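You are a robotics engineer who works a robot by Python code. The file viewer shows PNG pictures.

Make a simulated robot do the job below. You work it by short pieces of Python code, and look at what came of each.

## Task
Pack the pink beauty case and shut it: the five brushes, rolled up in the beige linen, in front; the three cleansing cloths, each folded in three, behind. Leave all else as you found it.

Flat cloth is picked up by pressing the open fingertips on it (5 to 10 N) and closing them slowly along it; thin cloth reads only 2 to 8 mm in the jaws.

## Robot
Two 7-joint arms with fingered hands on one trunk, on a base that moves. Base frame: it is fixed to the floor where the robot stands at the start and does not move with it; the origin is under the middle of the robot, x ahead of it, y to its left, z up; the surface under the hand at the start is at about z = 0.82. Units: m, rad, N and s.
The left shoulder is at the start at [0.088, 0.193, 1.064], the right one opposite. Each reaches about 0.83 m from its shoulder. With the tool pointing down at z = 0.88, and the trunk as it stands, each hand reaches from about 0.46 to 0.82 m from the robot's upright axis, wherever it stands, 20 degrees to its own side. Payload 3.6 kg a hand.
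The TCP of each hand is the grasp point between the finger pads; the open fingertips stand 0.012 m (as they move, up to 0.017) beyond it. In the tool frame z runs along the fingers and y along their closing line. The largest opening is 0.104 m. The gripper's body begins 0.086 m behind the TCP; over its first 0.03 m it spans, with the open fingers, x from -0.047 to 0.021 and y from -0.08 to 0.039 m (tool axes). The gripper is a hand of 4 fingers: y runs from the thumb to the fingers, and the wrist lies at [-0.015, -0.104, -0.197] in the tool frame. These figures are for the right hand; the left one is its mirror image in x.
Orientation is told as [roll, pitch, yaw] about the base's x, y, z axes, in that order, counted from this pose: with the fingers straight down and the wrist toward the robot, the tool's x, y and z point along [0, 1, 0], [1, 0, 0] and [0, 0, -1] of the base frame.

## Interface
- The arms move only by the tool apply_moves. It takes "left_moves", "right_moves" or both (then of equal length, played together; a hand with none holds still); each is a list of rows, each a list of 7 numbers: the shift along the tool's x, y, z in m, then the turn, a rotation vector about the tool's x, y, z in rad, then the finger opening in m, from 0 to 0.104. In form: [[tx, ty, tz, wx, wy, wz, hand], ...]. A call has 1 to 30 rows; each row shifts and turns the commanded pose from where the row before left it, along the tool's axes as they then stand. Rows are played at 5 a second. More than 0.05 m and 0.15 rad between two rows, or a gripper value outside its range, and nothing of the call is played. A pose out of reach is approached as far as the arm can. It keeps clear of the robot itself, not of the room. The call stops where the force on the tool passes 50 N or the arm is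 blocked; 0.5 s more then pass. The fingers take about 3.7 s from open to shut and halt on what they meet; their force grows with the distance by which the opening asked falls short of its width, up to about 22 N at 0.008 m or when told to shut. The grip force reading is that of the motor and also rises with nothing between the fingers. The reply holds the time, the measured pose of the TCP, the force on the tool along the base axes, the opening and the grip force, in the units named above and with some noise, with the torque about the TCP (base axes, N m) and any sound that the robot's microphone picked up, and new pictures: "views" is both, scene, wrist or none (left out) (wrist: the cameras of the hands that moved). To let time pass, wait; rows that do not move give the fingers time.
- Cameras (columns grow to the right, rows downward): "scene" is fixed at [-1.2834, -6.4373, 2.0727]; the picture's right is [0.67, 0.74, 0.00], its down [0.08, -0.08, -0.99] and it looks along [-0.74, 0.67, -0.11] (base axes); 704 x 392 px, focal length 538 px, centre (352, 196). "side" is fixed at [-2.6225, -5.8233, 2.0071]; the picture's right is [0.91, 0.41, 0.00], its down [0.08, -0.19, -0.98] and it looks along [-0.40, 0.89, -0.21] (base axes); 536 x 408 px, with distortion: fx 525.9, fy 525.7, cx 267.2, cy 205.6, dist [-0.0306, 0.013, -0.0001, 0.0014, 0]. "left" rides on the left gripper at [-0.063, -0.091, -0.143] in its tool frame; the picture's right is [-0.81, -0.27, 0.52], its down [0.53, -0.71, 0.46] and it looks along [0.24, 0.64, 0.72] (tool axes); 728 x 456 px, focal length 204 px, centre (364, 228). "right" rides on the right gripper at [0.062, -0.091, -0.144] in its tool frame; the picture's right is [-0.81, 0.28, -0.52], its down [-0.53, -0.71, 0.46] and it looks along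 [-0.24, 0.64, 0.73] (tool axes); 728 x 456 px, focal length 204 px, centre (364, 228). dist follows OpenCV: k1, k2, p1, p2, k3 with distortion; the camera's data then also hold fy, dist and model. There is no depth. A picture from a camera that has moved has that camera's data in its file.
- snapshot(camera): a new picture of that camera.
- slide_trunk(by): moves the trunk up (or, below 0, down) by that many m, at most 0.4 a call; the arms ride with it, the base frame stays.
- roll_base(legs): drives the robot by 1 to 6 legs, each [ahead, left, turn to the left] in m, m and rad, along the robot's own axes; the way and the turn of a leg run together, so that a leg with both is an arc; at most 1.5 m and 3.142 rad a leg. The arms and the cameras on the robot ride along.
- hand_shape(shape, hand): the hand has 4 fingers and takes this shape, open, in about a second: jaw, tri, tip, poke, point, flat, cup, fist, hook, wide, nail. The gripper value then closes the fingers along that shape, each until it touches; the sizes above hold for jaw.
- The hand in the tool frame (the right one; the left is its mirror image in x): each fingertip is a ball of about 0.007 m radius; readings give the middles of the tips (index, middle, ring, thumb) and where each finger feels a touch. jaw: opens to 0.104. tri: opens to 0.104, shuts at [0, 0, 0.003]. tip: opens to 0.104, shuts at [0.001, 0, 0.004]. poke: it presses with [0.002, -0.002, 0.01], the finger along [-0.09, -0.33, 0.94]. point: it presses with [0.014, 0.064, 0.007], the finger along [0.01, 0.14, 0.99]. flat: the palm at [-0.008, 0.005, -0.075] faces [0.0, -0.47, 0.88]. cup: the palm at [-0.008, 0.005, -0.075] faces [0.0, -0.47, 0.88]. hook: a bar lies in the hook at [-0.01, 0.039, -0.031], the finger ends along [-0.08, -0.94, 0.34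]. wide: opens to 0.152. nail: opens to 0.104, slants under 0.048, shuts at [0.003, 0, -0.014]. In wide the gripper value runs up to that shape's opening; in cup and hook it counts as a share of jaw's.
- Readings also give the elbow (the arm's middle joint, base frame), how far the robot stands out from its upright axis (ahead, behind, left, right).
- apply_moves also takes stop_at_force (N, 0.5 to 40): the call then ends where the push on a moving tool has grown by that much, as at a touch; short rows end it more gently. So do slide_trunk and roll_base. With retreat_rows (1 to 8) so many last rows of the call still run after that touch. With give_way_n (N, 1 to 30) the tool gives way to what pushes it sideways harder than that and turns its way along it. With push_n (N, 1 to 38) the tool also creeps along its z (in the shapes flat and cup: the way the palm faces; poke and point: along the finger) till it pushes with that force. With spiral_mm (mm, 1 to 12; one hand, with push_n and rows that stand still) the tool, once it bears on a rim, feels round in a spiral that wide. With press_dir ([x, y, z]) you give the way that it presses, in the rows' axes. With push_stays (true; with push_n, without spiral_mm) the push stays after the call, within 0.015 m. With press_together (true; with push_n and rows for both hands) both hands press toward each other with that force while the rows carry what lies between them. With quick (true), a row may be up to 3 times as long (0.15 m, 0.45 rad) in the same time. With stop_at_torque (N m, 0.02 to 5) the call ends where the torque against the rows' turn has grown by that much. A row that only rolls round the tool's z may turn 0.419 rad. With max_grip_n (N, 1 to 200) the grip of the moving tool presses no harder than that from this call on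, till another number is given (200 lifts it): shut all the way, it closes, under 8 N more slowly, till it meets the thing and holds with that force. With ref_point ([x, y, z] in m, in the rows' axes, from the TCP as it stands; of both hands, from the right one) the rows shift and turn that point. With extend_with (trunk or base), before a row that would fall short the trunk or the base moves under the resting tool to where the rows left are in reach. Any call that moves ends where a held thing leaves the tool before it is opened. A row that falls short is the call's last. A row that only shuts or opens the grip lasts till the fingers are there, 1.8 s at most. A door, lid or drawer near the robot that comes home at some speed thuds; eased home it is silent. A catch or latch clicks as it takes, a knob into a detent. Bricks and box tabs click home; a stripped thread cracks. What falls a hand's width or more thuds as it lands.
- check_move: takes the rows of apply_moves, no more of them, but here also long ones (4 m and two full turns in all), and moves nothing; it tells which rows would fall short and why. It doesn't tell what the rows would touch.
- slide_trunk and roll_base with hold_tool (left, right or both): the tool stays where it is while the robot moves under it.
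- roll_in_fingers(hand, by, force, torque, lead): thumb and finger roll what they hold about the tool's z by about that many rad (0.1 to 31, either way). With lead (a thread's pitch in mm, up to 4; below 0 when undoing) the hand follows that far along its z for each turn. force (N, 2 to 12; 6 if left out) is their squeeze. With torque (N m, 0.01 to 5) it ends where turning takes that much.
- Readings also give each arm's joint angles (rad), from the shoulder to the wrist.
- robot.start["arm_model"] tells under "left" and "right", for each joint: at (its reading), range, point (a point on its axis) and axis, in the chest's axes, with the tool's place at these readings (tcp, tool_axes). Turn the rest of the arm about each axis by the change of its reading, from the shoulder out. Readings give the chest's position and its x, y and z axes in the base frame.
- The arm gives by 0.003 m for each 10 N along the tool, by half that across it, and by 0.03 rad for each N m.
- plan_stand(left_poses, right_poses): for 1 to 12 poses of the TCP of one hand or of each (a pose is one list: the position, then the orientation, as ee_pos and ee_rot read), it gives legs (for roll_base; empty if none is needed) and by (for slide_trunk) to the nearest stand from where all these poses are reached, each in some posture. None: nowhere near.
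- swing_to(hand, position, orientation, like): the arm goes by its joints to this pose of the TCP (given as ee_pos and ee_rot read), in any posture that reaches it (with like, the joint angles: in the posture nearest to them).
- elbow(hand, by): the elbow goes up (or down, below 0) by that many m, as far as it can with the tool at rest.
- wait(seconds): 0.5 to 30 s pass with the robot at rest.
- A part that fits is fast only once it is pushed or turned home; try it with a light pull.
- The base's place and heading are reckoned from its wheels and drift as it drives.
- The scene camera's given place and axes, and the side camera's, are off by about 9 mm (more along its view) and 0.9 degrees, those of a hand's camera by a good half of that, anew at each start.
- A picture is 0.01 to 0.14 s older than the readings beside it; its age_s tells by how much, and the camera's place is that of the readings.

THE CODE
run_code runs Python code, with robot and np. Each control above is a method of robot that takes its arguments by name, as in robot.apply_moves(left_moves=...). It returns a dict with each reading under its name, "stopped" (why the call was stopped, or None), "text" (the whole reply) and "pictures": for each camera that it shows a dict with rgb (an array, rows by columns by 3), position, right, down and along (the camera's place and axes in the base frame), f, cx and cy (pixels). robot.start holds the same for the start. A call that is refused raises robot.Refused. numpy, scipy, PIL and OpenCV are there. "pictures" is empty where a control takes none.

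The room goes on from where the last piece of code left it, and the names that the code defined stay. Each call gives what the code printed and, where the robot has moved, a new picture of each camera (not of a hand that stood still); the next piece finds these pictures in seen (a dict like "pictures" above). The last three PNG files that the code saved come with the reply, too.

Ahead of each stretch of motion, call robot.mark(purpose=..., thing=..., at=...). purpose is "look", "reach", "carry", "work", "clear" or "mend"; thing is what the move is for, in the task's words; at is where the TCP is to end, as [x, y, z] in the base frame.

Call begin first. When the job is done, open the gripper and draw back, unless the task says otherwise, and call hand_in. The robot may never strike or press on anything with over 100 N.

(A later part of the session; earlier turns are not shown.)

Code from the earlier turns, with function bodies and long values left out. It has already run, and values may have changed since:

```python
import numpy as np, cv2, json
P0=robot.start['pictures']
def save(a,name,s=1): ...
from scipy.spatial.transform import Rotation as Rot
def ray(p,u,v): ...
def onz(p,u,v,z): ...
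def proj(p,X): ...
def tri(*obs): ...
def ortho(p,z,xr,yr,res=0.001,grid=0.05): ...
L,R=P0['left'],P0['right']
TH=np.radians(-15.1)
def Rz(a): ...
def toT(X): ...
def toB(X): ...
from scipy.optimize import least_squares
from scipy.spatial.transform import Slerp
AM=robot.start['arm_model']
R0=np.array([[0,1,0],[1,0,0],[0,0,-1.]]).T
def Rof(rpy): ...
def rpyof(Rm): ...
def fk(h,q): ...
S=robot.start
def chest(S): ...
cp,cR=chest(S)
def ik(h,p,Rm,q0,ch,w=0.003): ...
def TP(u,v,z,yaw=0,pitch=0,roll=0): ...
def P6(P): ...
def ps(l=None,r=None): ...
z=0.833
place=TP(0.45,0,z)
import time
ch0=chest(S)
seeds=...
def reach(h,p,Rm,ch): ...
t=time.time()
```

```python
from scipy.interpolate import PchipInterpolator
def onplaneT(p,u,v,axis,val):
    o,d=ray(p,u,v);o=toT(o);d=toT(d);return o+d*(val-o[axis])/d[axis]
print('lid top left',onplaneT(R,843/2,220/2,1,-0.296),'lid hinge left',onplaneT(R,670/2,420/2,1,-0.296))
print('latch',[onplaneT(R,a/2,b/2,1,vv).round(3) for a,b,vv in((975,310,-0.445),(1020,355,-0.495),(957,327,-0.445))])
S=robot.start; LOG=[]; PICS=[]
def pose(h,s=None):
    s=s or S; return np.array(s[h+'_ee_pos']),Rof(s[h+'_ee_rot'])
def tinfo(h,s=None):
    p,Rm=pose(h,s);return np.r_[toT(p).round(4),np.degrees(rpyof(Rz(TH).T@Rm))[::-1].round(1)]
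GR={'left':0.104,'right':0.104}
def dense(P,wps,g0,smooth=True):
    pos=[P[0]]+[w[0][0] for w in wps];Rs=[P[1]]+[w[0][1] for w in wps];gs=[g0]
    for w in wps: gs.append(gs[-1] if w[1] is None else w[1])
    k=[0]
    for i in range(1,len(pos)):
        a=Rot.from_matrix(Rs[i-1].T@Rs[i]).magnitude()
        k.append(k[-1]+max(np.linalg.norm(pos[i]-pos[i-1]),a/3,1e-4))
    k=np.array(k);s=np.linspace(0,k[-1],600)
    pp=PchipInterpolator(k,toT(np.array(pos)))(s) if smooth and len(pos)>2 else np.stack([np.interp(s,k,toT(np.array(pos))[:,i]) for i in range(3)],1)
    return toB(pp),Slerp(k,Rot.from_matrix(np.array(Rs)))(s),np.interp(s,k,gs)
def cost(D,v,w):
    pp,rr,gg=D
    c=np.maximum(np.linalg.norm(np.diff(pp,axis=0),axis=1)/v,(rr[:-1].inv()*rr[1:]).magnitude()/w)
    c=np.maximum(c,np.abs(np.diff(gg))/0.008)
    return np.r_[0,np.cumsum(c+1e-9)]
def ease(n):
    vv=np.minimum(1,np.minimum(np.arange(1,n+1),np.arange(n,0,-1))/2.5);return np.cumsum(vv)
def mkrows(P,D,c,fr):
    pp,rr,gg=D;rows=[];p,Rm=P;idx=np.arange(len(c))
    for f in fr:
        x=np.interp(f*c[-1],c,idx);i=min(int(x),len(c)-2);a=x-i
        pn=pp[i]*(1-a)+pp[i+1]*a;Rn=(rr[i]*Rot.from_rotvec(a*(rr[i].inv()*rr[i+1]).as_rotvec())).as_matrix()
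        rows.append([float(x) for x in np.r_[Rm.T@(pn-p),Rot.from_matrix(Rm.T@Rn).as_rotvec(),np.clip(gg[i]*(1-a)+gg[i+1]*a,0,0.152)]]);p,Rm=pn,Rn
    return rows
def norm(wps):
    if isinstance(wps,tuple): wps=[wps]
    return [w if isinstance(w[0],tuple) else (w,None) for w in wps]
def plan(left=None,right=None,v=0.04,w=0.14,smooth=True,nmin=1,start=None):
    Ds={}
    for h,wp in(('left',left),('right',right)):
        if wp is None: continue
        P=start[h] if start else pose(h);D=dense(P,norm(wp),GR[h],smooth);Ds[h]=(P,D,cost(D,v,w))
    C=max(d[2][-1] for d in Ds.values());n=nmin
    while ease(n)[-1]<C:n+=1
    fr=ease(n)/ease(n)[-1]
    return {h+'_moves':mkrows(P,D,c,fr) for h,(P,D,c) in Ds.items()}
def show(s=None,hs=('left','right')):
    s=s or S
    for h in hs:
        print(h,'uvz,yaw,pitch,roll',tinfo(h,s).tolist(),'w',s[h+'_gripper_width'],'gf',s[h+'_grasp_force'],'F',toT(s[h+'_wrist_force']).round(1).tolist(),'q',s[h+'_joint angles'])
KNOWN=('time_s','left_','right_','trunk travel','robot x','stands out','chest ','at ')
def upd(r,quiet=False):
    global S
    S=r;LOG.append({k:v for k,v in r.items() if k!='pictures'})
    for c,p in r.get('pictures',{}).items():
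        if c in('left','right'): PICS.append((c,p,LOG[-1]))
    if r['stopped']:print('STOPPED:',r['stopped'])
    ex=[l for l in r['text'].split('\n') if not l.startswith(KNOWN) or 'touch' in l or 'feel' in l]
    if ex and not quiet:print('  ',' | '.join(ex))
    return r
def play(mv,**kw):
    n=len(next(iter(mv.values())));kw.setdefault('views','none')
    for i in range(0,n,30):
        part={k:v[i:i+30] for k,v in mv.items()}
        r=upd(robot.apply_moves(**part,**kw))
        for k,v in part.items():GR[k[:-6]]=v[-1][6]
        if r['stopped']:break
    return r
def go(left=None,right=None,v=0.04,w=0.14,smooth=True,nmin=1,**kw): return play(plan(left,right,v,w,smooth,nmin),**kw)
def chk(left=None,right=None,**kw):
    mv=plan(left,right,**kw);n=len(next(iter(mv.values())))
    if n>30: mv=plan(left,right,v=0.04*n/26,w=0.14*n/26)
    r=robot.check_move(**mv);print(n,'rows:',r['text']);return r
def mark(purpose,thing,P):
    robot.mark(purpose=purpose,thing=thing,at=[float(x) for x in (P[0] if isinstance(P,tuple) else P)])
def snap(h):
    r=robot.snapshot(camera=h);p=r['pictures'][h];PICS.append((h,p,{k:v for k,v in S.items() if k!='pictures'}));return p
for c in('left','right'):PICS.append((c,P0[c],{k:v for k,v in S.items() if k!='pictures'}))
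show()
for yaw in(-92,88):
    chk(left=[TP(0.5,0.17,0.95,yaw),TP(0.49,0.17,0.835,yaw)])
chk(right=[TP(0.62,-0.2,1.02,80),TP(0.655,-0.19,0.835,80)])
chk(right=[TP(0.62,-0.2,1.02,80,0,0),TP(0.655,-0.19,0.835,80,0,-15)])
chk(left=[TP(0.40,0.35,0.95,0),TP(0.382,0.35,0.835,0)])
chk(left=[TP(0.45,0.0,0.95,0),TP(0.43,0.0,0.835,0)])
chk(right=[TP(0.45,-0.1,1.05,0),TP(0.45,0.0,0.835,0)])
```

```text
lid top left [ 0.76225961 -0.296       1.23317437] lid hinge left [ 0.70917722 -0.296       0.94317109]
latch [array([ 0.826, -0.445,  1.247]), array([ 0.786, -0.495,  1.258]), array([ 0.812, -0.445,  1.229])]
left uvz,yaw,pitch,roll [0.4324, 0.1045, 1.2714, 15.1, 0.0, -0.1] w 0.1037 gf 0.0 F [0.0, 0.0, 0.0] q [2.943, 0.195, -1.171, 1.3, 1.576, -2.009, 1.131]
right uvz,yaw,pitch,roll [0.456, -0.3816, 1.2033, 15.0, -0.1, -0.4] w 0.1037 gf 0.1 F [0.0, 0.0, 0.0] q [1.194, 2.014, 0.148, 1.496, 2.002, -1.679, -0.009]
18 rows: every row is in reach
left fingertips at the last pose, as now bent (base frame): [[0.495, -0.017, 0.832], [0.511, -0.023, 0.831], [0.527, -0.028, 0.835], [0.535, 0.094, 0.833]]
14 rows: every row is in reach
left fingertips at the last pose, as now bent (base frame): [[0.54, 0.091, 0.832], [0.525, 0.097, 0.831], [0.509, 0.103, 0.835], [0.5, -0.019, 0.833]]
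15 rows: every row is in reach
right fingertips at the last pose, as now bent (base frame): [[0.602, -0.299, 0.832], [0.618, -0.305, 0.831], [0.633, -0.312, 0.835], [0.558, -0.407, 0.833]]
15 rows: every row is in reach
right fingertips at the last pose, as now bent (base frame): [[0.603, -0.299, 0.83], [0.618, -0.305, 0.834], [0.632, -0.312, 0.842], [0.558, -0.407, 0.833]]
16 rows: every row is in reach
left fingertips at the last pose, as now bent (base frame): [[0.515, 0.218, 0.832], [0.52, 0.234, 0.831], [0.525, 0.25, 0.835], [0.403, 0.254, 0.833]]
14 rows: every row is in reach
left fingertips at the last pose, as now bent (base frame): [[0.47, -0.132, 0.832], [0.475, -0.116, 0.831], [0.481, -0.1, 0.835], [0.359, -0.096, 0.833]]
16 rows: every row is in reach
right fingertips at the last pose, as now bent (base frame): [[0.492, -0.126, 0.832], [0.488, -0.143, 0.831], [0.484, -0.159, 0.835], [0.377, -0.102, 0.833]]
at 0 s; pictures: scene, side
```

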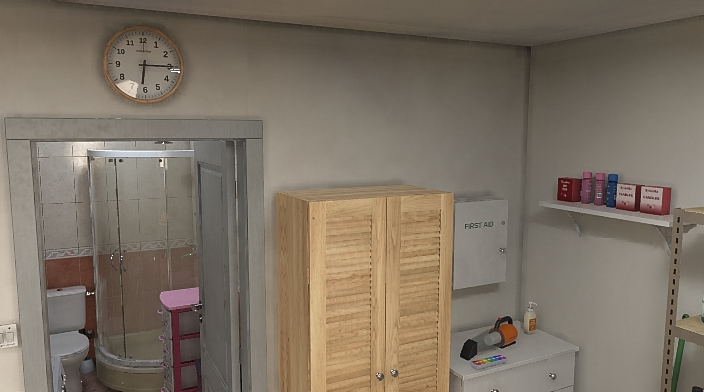

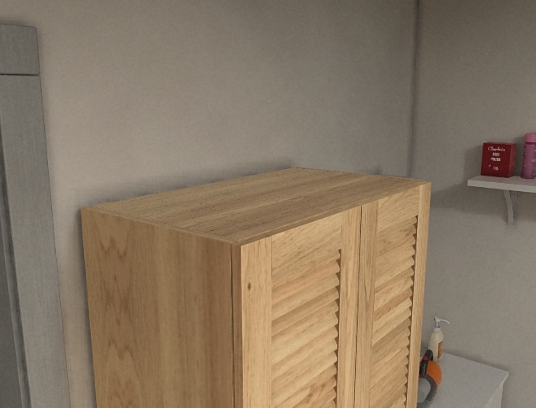

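```python
mark('reach','black brush and red brush',TP(0.385,0.34,0.93))
r=go(left=[(TP(0.41,0.33,1.07,3),0.06)],right=[(TP(0.58,-0.22,1.08,55),0.06)],views='wrist');show();print(S['text'])
save(r['pictures']['left']['rgb'],'l.png',2);save(r['pictures']['right']['rgb'],'r.png',2)
```

```text
left joints allow a turn about the tool's z of: [2.443, -1.396] | right joints allow a turn about the tool's z of: [2.793, -1.222]
left uvz,yaw,pitch,roll [0.4098, 0.3305, 1.07, 2.9, -0.2, 0.0] w 0.0585 gf 0.2 F [-0.5, 0.3, 0.3] q [2.389, 1.084, -1.105, 2.051, 1.517, -1.635, 0.749]
right uvz,yaw,pitch,roll [0.5803, -0.2198, 1.0797, 54.8, 0.2, 0.1] w 0.0589 gf 0.0 F [-0.2, -0.3, 0.0] q [0.346, 2.049, 0.478, 1.52, 2.358, -1.206, -0.552]
time_s: 2.5
left_ee_pos: [0.4817, 0.2123, 1.07]
left_ee_rot: [0.0, -0.003, -0.213]
left_wrist_force: [-0.4, 0.4, 0.3]
left_moment: [-0.05, -0.03, -0.01]
left_gripper_width: 0.0585
left_grasp_force: 0.2
left_shape: jaw
left_fingertips: [[-0.0065, 0.0378, 0.0041], [0.0106, 0.0369, 0.004], [0.0272, 0.0382, 0.0006], [-0.0004, -0.0358, 0.0028]]
left_joint angles: [2.389, 1.084, -1.105, 2.051, 1.517, -1.635, 0.749]
left_elbow: [0.25, 0.456, 1.114]
right_ee_pos: [0.503, -0.3634, 1.0797]
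right_ee_rot: [0.002, 0.003, 0.693]
right_wrist_force: [-0.3, -0.2, 0.0]
right_moment: [0.03, -0.03, -0.01]
right_gripper_width: 0.0589
right_grasp_force: 0.0
right_shape: jaw
right_fingertips: [[0.0054, 0.0367, 0.0035], [-0.0113, 0.0375, 0.0044], [-0.027, 0.0382, -0.0001], [0.0004, -0.0363, 0.0031]]
right_joint angles: [0.346, 2.049, 0.478, 1.52, 2.358, -1.206, -0.552]
right_elbow: [0.152, -0.463, 1.209]
left joints allow a turn about the tool's z of: [2.443, -1.396]
right joints allow a turn about the tool's z of: [2.793, -1.222]
trunk travel left (down, up): [-0.293, 0.243]
robot x, y, heading: [-0.0013, 0.0012, 0.0]
stands out: [0.58, 0.28, 0.53, 0.55]
chest position: [0.0711, -0.0001, 1.0766]
chest axes: [[0.8238, 0.0, -0.5669], [0.0001, 1.0, 0.0001], [0.5669, -0.0001, 0.8238]]
at 2 s; pictures: scene, right, left, side, l.png, r.png
```

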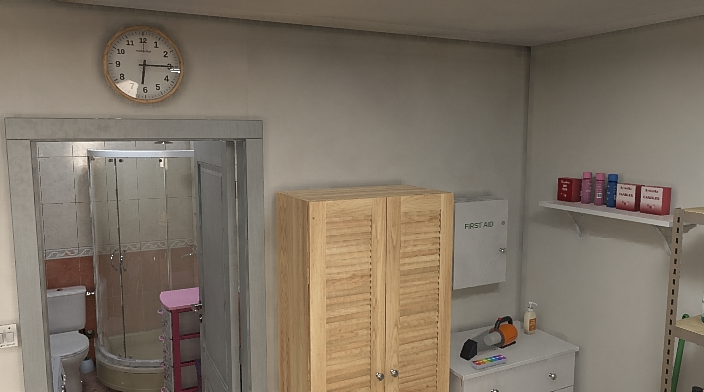

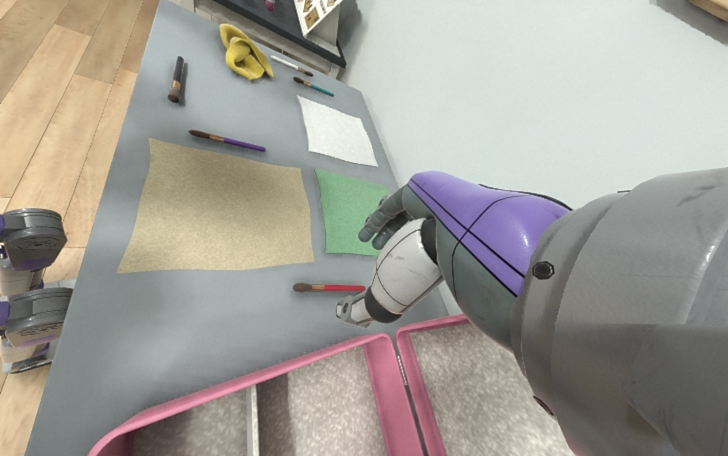

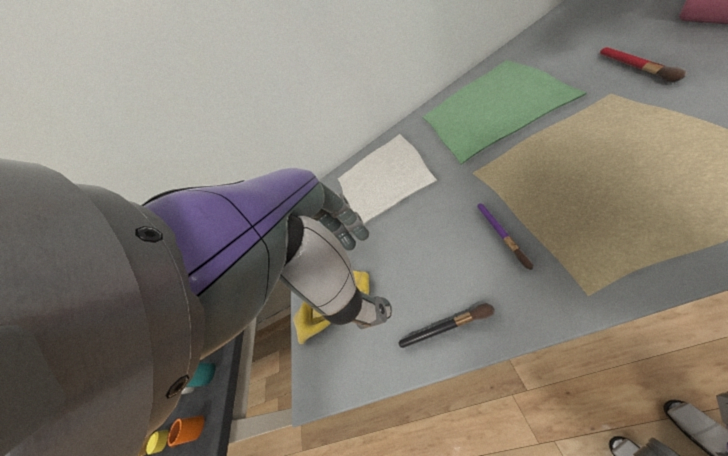

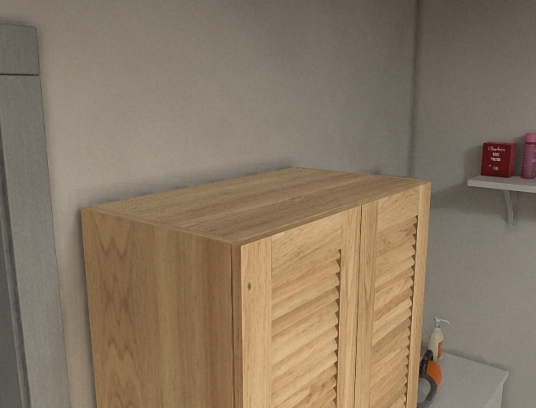

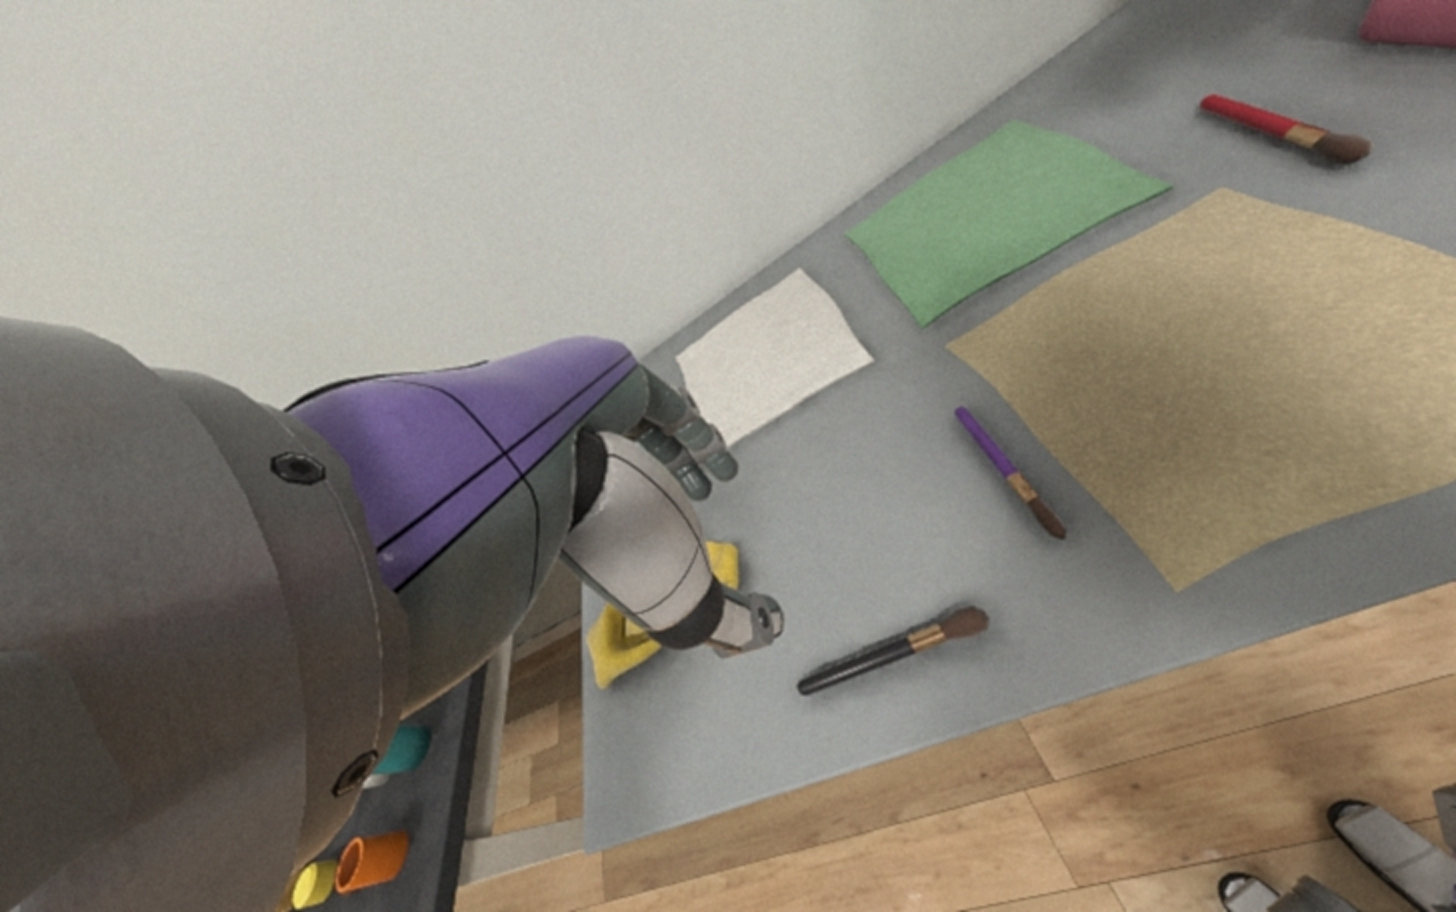

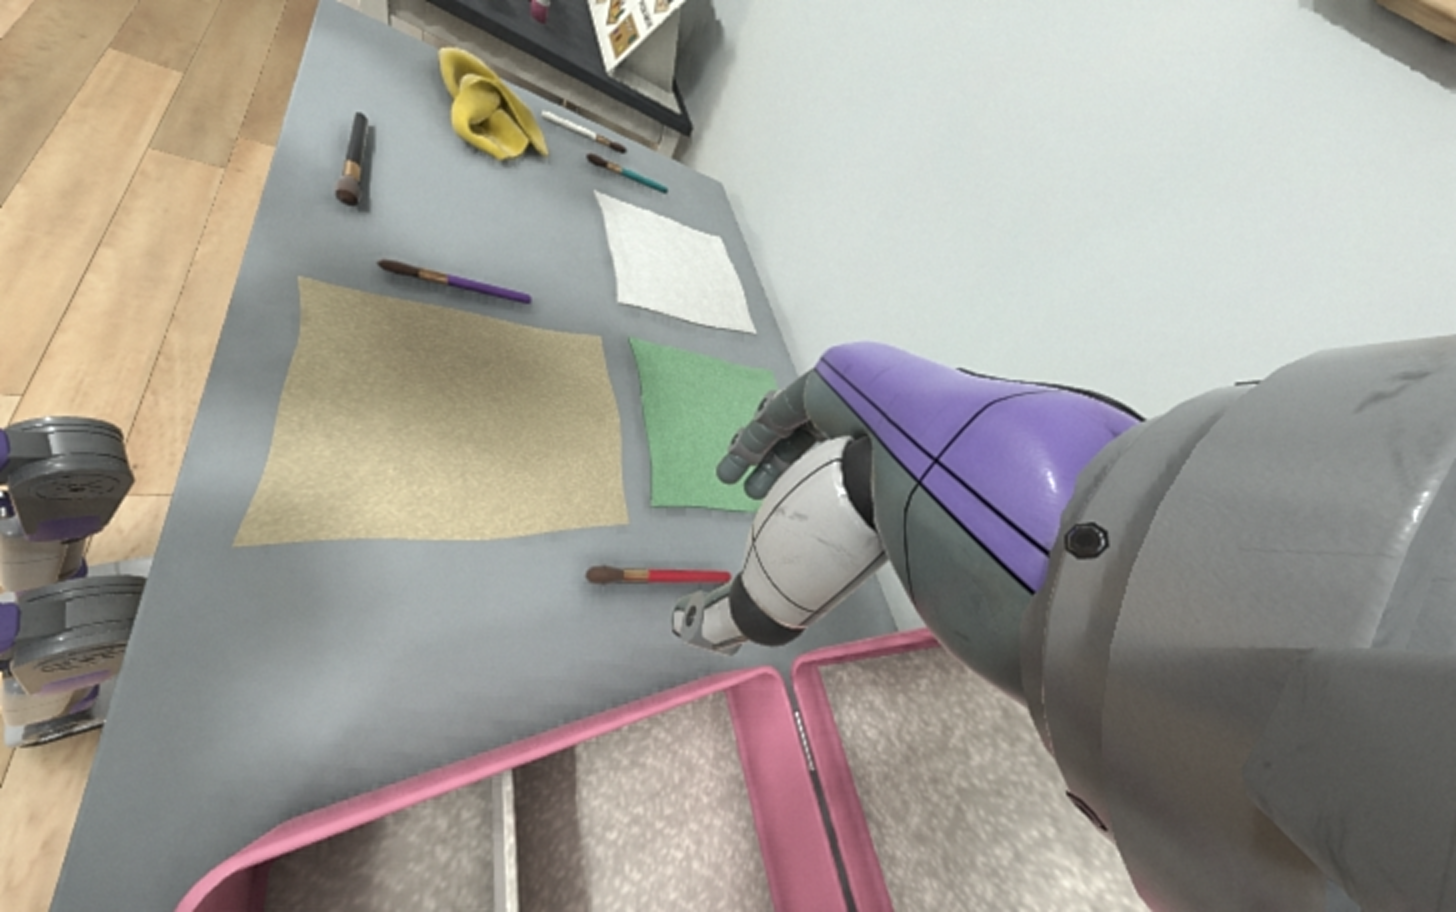

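```python
print([(i,c) for i,(c,p,s) in enumerate(PICS)])
iL1=[i for i,(c,p,s) in enumerate(PICS) if c=='left'][-1];iR1=[i for i,(c,p,s) in enumerate(PICS) if c=='right'][-1]
OBS=[]
def addobs(i,d,sc=2):
    for k,(u,v) in d.items():OBS.append((i,k,u/sc,v/sc))
addobs(0,dict(lfl=(858,506),lfr=(1058,453),lnr=(1204,710),lnl=(906,724),gnl=(850,484),gfl=(829,368),gfr=(972,315),gnr=(1028,436),wfr=(790,388),wnr=(811,498),tnl=(576,771)))
addobs(1,dict(lfl=(375,268),lfr=(515,404),lnr=(255,545),lnl=(22,341),gnl=(402,258),gfl=(549,234),gfr=(640,334),gnr=(526,384),wfr=(511,201),wnr=(361,225),wnl=(214,88),wfl=(405,96),tfl=(352,9)))
addobs(iL1,dict(lfl=(945,346),lfr=(1223,187),lnl=(1177,591),gnl=(922,327),gfl=(845,234),gfr=(1012,121),gnr=(1172,187),wfr=(801,268),wnr=(875,360),wfl=(675,357),tnl=(586,852)))
addobs(iR1,dict(lfl=(601,337),lfr=(629,524),lnr=(233,546),lnl=(298,277),gnl=(629,338),gnr=(651,506),wfr=(756,333),wnr=(617,302),wnl=(594,191),wfl=(722,237),tfl=(723,183)))
CAL={'left':np.zeros(6),'right':np.zeros(6)}
def cal(c,p,x=None):
    x=CAL[c] if x is None else x
    A=np.stack([p['right'],p['down'],p['along']],1);U,_,Vt=np.linalg.svd(A);A=U@Vt
    B=A@Rot.from_rotvec(x[3:]).as_matrix();q=dict(p)
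    q['position']=p['position']+A@x[:3];q['right'],q['down'],q['along']=B.T;return q
def C(i): return cal(PICS[i][0],PICS[i][1])
def last(h): return C([i for i,(c,p,s) in enumerate(PICS) if c==h][-1])
def BA(zt_prior=(0.82,0.01)):
    names=sorted({o[1] for o in OBS});X0=[]
    for n in names:
        o=[o for o in OBS if o[1]==n][0];X0+=list(onz(PICS[o[0]][1],o[2],o[3],0.82)[:2])
    def f(x):
        cs={'left':x[:6],'right':x[6:12]};zt=x[12];res=[];cams={i:cal(PICS[i][0],PICS[i][1],cs[PICS[i][0]]) for i in {o[0] for o in OBS}}
        for i,n,u,v in OBS:
            j=13+2*names.index(n);z=zt+{'l':0.0015,'g':0.003,'w':0.003,'t':0}[n[0]]
            res+=list((proj(cams[i],[x[j],x[j+1],z])-[u,v])/0.6)
        return np.r_[res,x[:3]/0.003,x[3:6]/0.006,x[6:9]/0.003,x[9:12]/0.006,(zt-zt_prior[0])/zt_prior[1]]
    r=least_squares(f,np.r_[np.zeros(12),0.82,X0],loss='soft_l1');x=r.x
    sd=np.sqrt(np.diag(np.linalg.inv(r.jac.T@r.jac)))
    print('rms',np.sqrt(np.mean(r.fun[:2*len(OBS)]**2))*0.6,'\nL',x[:6].round(4),'\nR',x[6:12].round(4),'zt',x[12].round(4),'sd',sd[:13].round(4))
    CAL['left'],CAL['right']=x[:6],x[6:12]
    return {n:toT([x[13+2*k],x[14+2*k],x[12]]).round(4) for k,n in enumerate(names)}
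FE=BA();print(FE)
def orthoT(p,z,ur,vr,res=0.0005,grid=0.02):
    q=dict(p)
    for k in('position','right','down','along'):q[k]=toT(p[k])
    return ortho(q,z,ur,vr,res,grid)
save(orthoT(last('left'),0.828,(0.33,0.62),(0.1,0.46),0.0004),'a.png');save(orthoT(last('right'),0.828,(0.53,0.80),(-0.34,-0.05),0.0004),'b.png')
```

```text
[(0, 'left'), (1, 'right'), (2, 'right'), (3, 'left')]
rms 0.37869191541343633 
L [ 0.0021 -0.0016  0.0026  0.0026 -0.0038 -0.0031] 
R [ 0.0028  0.0006 -0.0018 -0.0024 -0.0017  0.0067] zt 0.8174 sd [0.0023 0.0025 0.0026 0.0022 0.0038 0.0034 0.0024 0.002  0.0024 0.003
 0.0027 0.0028 0.0031]
{'gfl': array([0.9377, 0.1183, 0.8174]), 'gfr': array([ 0.9204, -0.1265,  0.8174]), 'gnl': array([0.6847, 0.1337, 0.8174]), 'gnr': array([ 0.6721, -0.1121,  0.8174]), 'lfl': array([0.6453, 0.1292, 0.8174]), 'lfr': array([ 0.6408, -0.1295,  0.8174]), 'lnl': array([0.3627, 0.1355, 0.8174]), 'lnr': array([ 0.3601, -0.1231,  0.8174]), 'tfl': array([0.9996, 0.6704, 0.8174]), 'tnl': array([0.3241, 0.6774, 0.8174]), 'wfl': array([0.9312, 0.4521, 0.8174]), 'wfr': array([0.9295, 0.2006, 0.8174]), 'wnl': array([0.6749, 0.4461, 0.8174]), 'wnr': array([0.678 , 0.1977, 0.8174])}
at 2 s; pictures: a.png, b.png
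```

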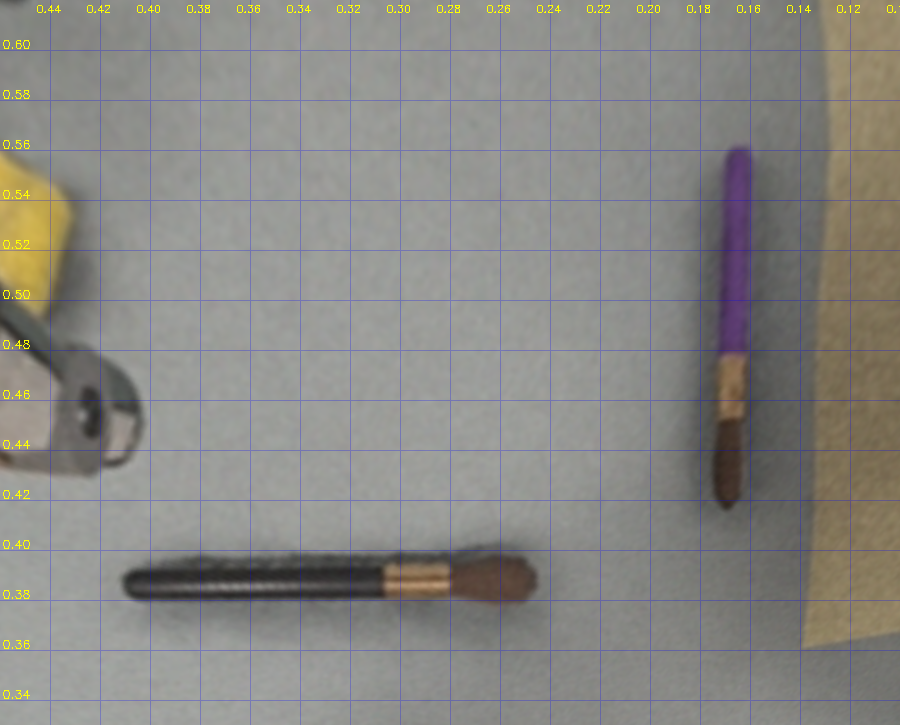

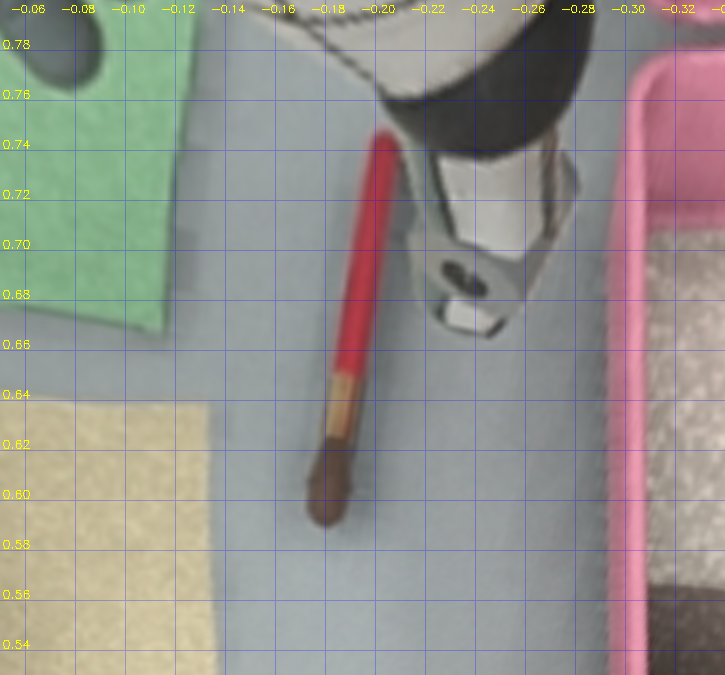

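```python
mark('reach','black brush and red brush',TP(0.387,0.322,0.83))
r=go(left=[(TP(0.389,0.323,0.92,0),0.035),(TP(0.387,0.322,0.847,0),0.032)],right=[(TP(0.650,-0.191,0.93,81),0.035),(TP(0.659,-0.190,0.847,81.3),0.032)],v=0.035,views='wrist');show()
print(S['left_fingertips'],S['right_fingertips'])
def overlay(h,pts=(),sc=2,p=None):
    p=p or last(h);im=cv2.resize(p['rgb'],None,fx=sc,fy=sc,interpolation=cv2.INTER_CUBIC)
    for hh in('left','right'):
        P,Rm=pose(hh)
        for t in S[hh+'_fingertips']:
            X=P+Rm@np.array(t)
            if (X-p['position'])@p['along']>0.02:
                uv=proj(p,X)*sc;cv2.circle(im,(int(uv[0]),int(uv[1])),int(0.007*p['f']*sc/((X-p['position'])@p['along'])),(0,255,0),1)
    for X in pts:
        uv=proj(p,toB(X))*sc;cv2.drawMarker(im,(int(uv[0]),int(uv[1])),(255,0,0),0,10)
    return im
save(overlay('left',sc=4)[700:1600,1000:2200],'a.png');save(overlay('right',sc=4)[700:1600,700:1900],'b.png')
```

```text
left joints allow a turn about the tool's z of: [3.84, -1.92] | right joints allow a turn about the tool's z of: [0.873, -0.698]
left uvz,yaw,pitch,roll [0.3861, 0.3215, 0.8471, 0.2, -0.1, -0.0] w 0.0335 gf 0.1 F [-0.4, 0.2, -0.2] q [1.913, 1.316, -1.363, 2.379, 1.002, -1.148, 0.899]
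right uvz,yaw,pitch,roll [0.6586, -0.1899, 0.8466, 81.4, -0.1, 0.1] w 0.0308 gf 0.1 F [0.0, 0.0, 0.5] q [-0.667, 2.154, 0.96, 1.115, 2.534, -1.108, -1.351]
[[-0.0067, 0.0228, 0.0043], [0.0103, 0.0235, 0.003], [0.0272, 0.0245, -0.0003], [-0.0002, -0.0241, 0.0028]] [[0.0065, 0.0231, 0.0048], [-0.0107, 0.0233, 0.0043], [-0.0274, 0.0241, 0.0006], [-0.0006, -0.0233, 0.0032]]
at 5 s; pictures: scene, right, left, side, a.png, b.png
```

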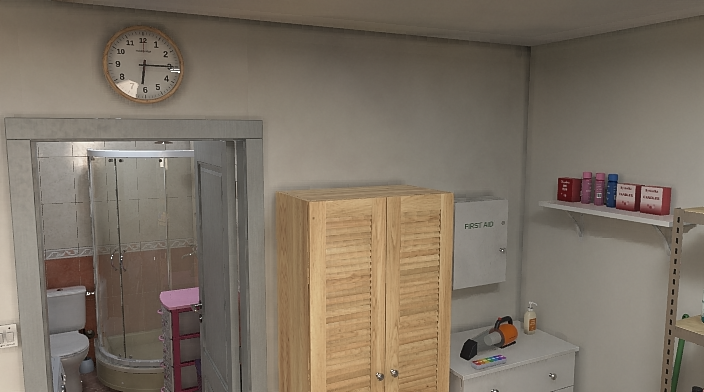

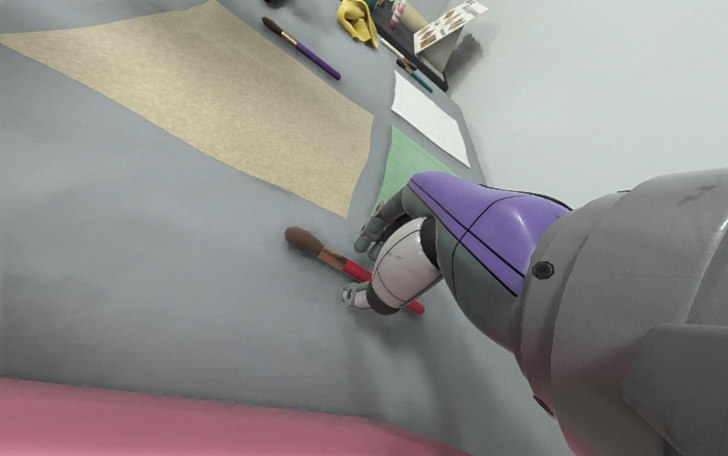

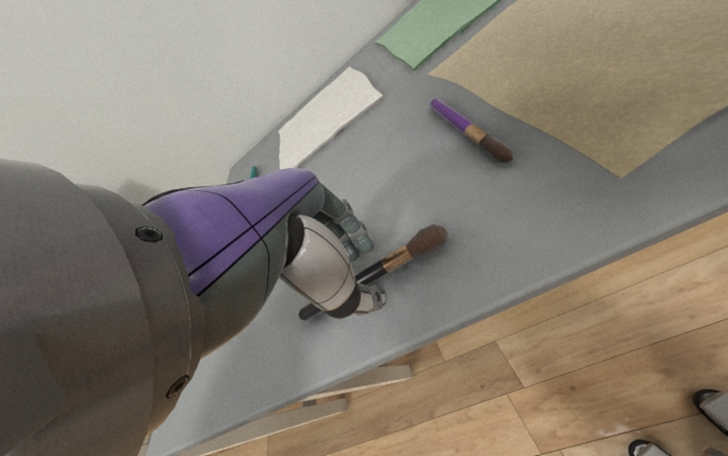

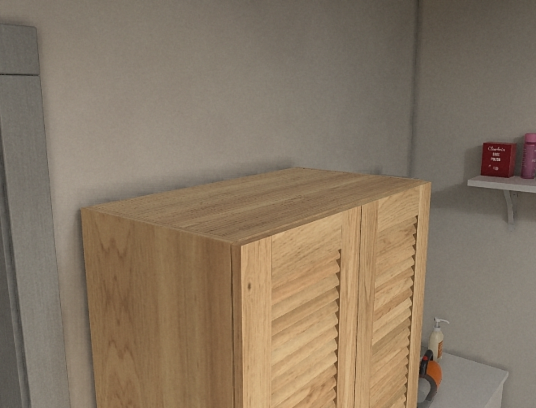

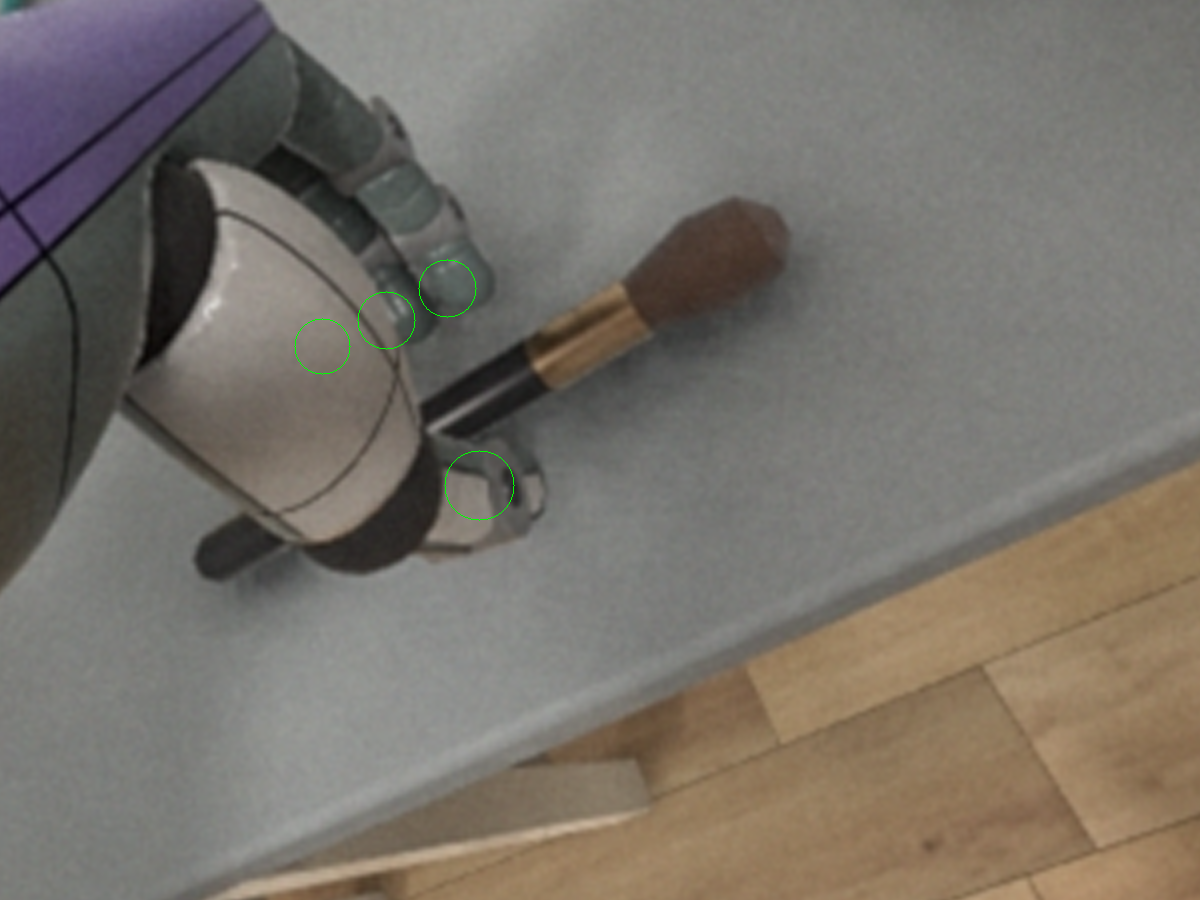

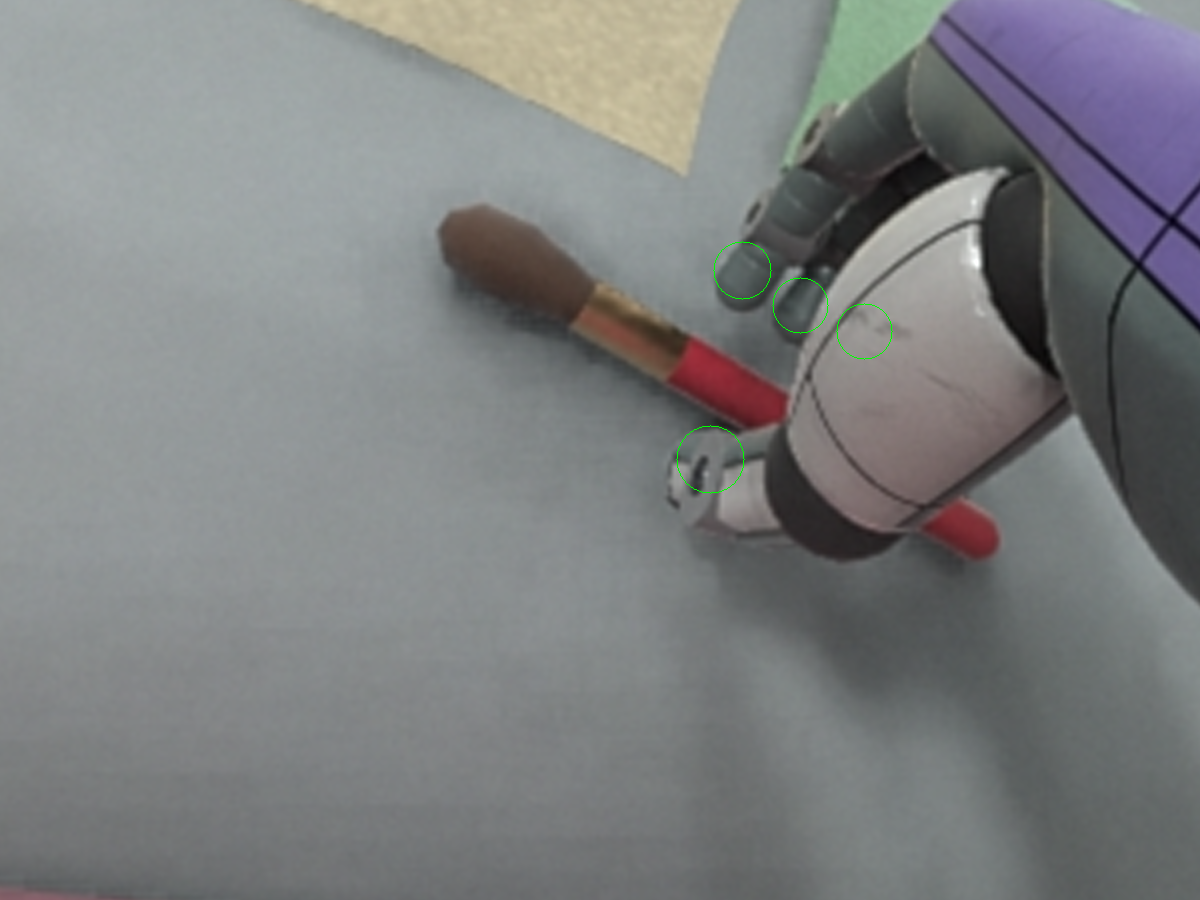

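```python
def T4(h,u,v,z,sc=4,off=(0,0),p=None): return toT(onz(p or last(h),(u+off[0])/sc,(v+off[1])/sc,z)).round(4)
print('black',T4('left',205,562,0.824,off=(1000,700)),T4('left',540,362,0.825,off=(1000,700)),T4('left',785,225,0.827,off=(1000,700)))
print('red',T4('right',995,545,0.823,off=(700,700)),T4('right',678,358,0.824,off=(700,700)),T4('right',442,222,0.826,off=(700,700)))
mark('reach','black brush and red brush',TP(0.387,0.322,0.83))
r=go(left=TP(0.387,0.322,0.824,0),right=TP(0.659,-0.190,0.824,81.3),v=0.003,stop_at_force=2.5);show();print(S['text'])
```

```text
black [0.3889 0.4129 0.824 ] [0.3901 0.306  0.825 ] [0.3882 0.2442 0.827 ]
red [ 0.7535 -0.2004  0.823 ] [ 0.6514 -0.1845  0.824 ] [ 0.5897 -0.1764  0.826 ]
STOPPED: stopped in row 8 (left hand): the force on the tool changed by as much as was asked; the commanded pose now lies on the row's line, as far along as the tool got
   left_touch: [-, -, -, [-0.0031, -0.0275, 0.0119]] | left joints allow a turn about the tool's z of: [3.84, -1.92] | right joints allow a turn about the tool's z of: [0.873, -0.698] | stopped in row 8 (left hand): the force on the tool changed by as much as was asked; the commanded pose now lies on the row's line, as far along as the tool got
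left uvz,yaw,pitch,roll [0.3874, 0.322, 0.8322, 0.2, -0.1, -0.0] w 0.0339 gf 0.0 F [-0.1, 0.5, 0.6] q [1.874, 1.311, -1.379, 2.368, 0.951, -1.121, 0.909]
right uvz,yaw,pitch,roll [0.6594, -0.1897, 0.832, 81.4, 0.0, 0.1] w 0.0316 gf 0.1 F [-0.0, 0.1, 0.3] q [-0.703, 2.159, 0.963, 1.105, 2.545, -1.087, -1.375]
time_s: 6.9
left_ee_pos: [0.4579, 0.21, 0.8322]
left_ee_rot: [0.0, -0.002, -0.26]
left_wrist_force: [0.0, 0.5, 0.6]
left_moment: [-0.05, 0.02, -0.02]
left_gripper_width: 0.0339
left_grasp_force: 0.0
left_shape: jaw
left_fingertips: [[-0.0067, 0.0228, 0.0043], [0.0103, 0.0235, 0.003], [0.0272, 0.0245, -0.0003], [-0.0002, -0.0241, 0.0028]]
left_touch: [-, -, -, [-0.0031, -0.0275, 0.0119]]
left_joint angles: [1.874, 1.311, -1.379, 2.368, 0.951, -1.121, 0.909]
left_elbow: [0.192, 0.487, 1.037]
right_ee_pos: [0.5872, -0.3549, 0.832]
right_ee_rot: [0.002, 0.0, 1.157]
right_wrist_force: [0.0, 0.1, 0.3]
right_moment: [-0.02, 0.0, -0.01]
right_gripper_width: 0.0316
right_grasp_force: 0.1
right_shape: jaw
right_fingertips: [[0.0065, 0.0231, 0.0048], [-0.0107, 0.0233, 0.0043], [-0.0274, 0.0241, 0.0006], [-0.0004, -0.0253, 0.0026]]
right_joint angles: [-0.703, 2.159, 0.963, 1.105, 2.545, -1.087, -1.375]
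right_elbow: [0.279, -0.439, 1.098]
left joints allow a turn about the tool's z of: [3.84, -1.92]
right joints allow a turn about the tool's z of: [0.873, -0.698]
trunk travel left (down, up): [-0.293, 0.244]
robot x, y, heading: [-0.0013, 0.0012, 0.0]
stands out: [0.64, 0.29, 0.55, 0.55]
chest position: [0.0713, 0.0, 1.075]
chest axes: [[0.8231, 0.0, -0.568], [0.0, 1.0, 0.0], [0.568, 0.0, 0.8231]]
stopped in row 8 (left hand): the force on the tool changed by as much as was asked; the commanded pose now lies on the row's line, as far along as the tool got
at 7 s; pictures: scene, right, left, side
```

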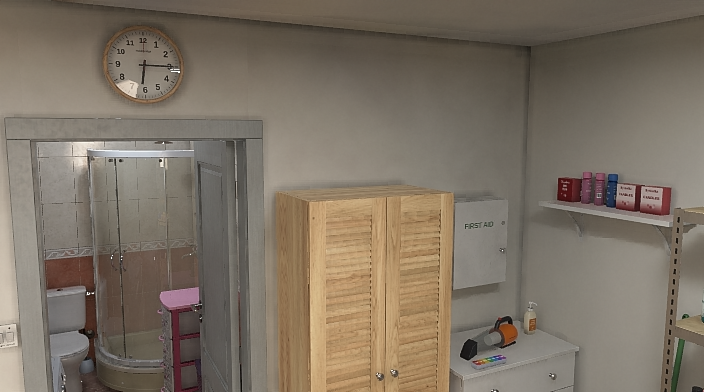

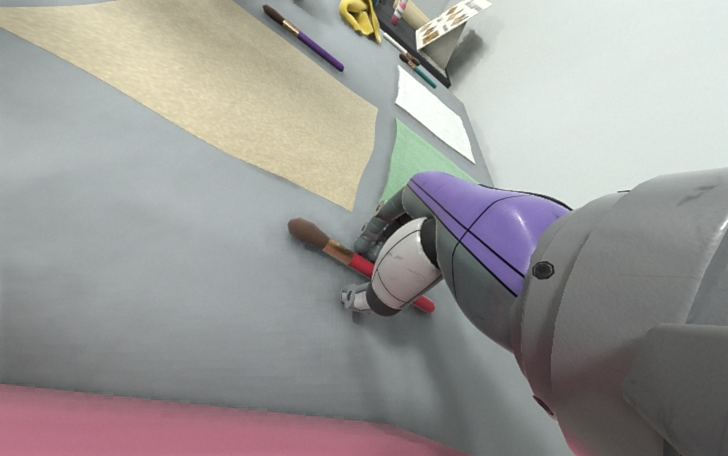

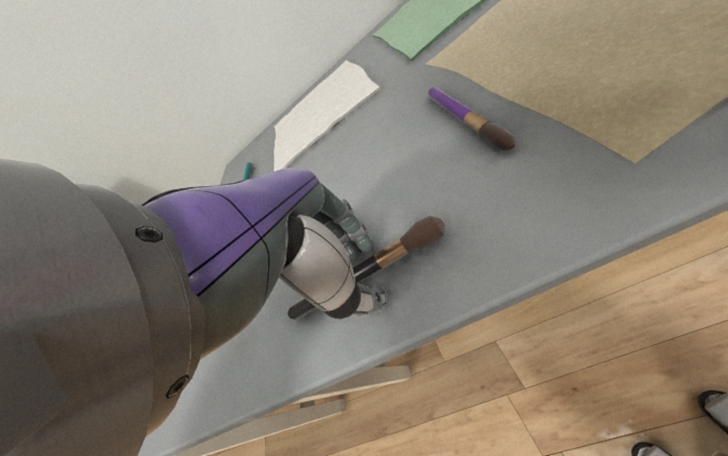

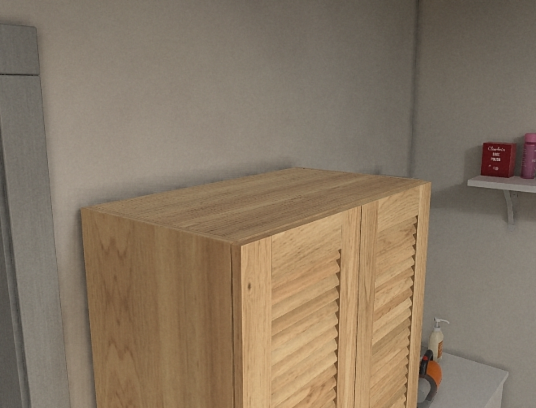

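```python
ZT=0.8203
def grip(left=None,right=None,n=1,**kw):
    mv={}
    for h,g in(('left',left),('right',right)):
        if g is not None: mv[h+'_moves']=[[0,0,0,0,0,0,float(x)] for x in np.linspace(GR[h],g,n+1)[1:]]
    return play(mv,**kw)
def touch(): 
    for h in('left','right'):print(h,'touch',S.get(h+'_touch'),'tips',S[h+'_fingertips'])
mark('reach','black brush and red brush',TP(0.3885,0.322,0.8325))
go(left=[(TP(0.3885,0.322,0.8326,0),0.02)],right=[(TP(0.6598,-0.187,0.8324,81.3),0.02)],max_grip_n=8)
grip(0,0,max_grip_n=8);show();touch()
mark('carry','black brush and red brush',TP(0.3885,0.322,0.86))
r=go(left=TP(0.3885,0.322,0.86,0),right=TP(0.658,-0.187,0.86,81.3),v=0.012,views='wrist');show();touch()
```

```text
STOPPED: stopped in row 3 (left hand): the held thing left the tool; the commanded pose is now the measured one
   left joints allow a turn about the tool's z of: [3.84, -1.92] | right joints allow a turn about the tool's z of: [0.873, -0.698] | stopped in row 3 (left hand): the held thing left the tool; the commanded pose is now the measured one
   left_touch: [[-0.007, 0.0078, 0.0045], [0.0109, 0.0059, 0.0033], [0.0274, 0.0044, -0.0003], [0.0005, -0.0074, 0.0024]] | right_touch: [[0.007, 0.0071, 0.0042], [-0.0102, 0.0054, 0.003], [-0.0271, 0.0032, 0.0023], [0.0001, -0.0071, 0.003]] | left joints allow a turn about the tool's z of: [3.84, -1.92] | right joints allow a turn about the tool's z of: [0.873, -0.698]
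left uvz,yaw,pitch,roll [0.3882, 0.3224, 0.8323, -0.3, 0.4, 0.2] w 0.0109 gf 7.7 F [-0.4, 0.1, 1.0] q [1.878, 1.306, -1.377, 2.36, 0.965, -1.124, 0.892]
right uvz,yaw,pitch,roll [0.6597, -0.1873, 0.833, 81.4, 0.1, -0.4] w 0.009 gf 7.6 F [0.3, 0.2, 0.1] q [-0.695, 2.157, 0.96, 1.122, 2.534, -1.073, -1.367]
left touch [[-0.007, 0.0078, 0.0045], [0.0109, 0.0059, 0.0033], [0.0274, 0.0044, -0.0003], [0.0005, -0.0074, 0.0024]] tips [[-0.0048, 0.012, 0.0039], [0.0116, 0.0104, 0.0037], [0.0277, 0.0109, 0.0003], [0.0002, -0.0128, 0.0029]]
right touch [[0.007, 0.0071, 0.0042], [-0.0102, 0.0054, 0.003], [-0.0271, 0.0032, 0.0023], [0.0001, -0.0071, 0.003]] tips [[0.0056, 0.0119, 0.0034], [-0.0115, 0.0107, 0.0039], [-0.0288, 0.007, 0.0012], [0.0011, -0.0121, 0.0034]]
   left_touch: [[-0.0066, 0.007, 0.0041], [0.011, 0.0054, 0.0044], [0.0271, 0.0027, 0.0008], [-0.0001, -0.0073, 0.0033]] | right_touch: [[0.0074, 0.007, 0.0041], [-0.0109, 0.0053, 0.0036], [-0.0272, 0.0033, 0.0026], [-0.0001, -0.0073, 0.0029]] | left joints allow a turn about the tool's z of: [3.84, -1.92] | right joints allow a turn about the tool's z of: [0.873, -0.698]
left uvz,yaw,pitch,roll [0.3885, 0.3226, 0.8597, 0.2, -0.1, -0.0] w 0.0097 gf 7.9 F [-0.0, -0.2, -0.5] q [1.925, 1.312, -1.326, 2.372, 1.045, -1.175, 0.88]
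right uvz,yaw,pitch,roll [0.6579, -0.1866, 0.8593, 81.3, 0.0, 0.1] w 0.0082 gf 7.9 F [0.4, 0.2, -0.4] q [-0.637, 2.152, 0.96, 1.131, 2.522, -1.121, -1.321]
left touch [[-0.0066, 0.007, 0.0041], [0.011, 0.0054, 0.0044], [0.0271, 0.0027, 0.0008], [-0.0001, -0.0073, 0.0033]] tips [[-0.0048, 0.012, 0.0039], [0.0116, 0.0104, 0.0037], [0.0288, 0.0091, 0.0], [0.0002, -0.0128, 0.0029]]
right touch [[0.0074, 0.007, 0.0041], [-0.0109, 0.0053, 0.0036], [-0.0272, 0.0033, 0.0026], [-0.0001, -0.0073, 0.0029]] tips [[0.0061, 0.0108, 0.0037], [-0.0115, 0.0107, 0.0039], [-0.0278, 0.0071, -0.0005], [0.0011, -0.0122, 0.0029]]
at 11 s; pictures: scene, right, left, side
```

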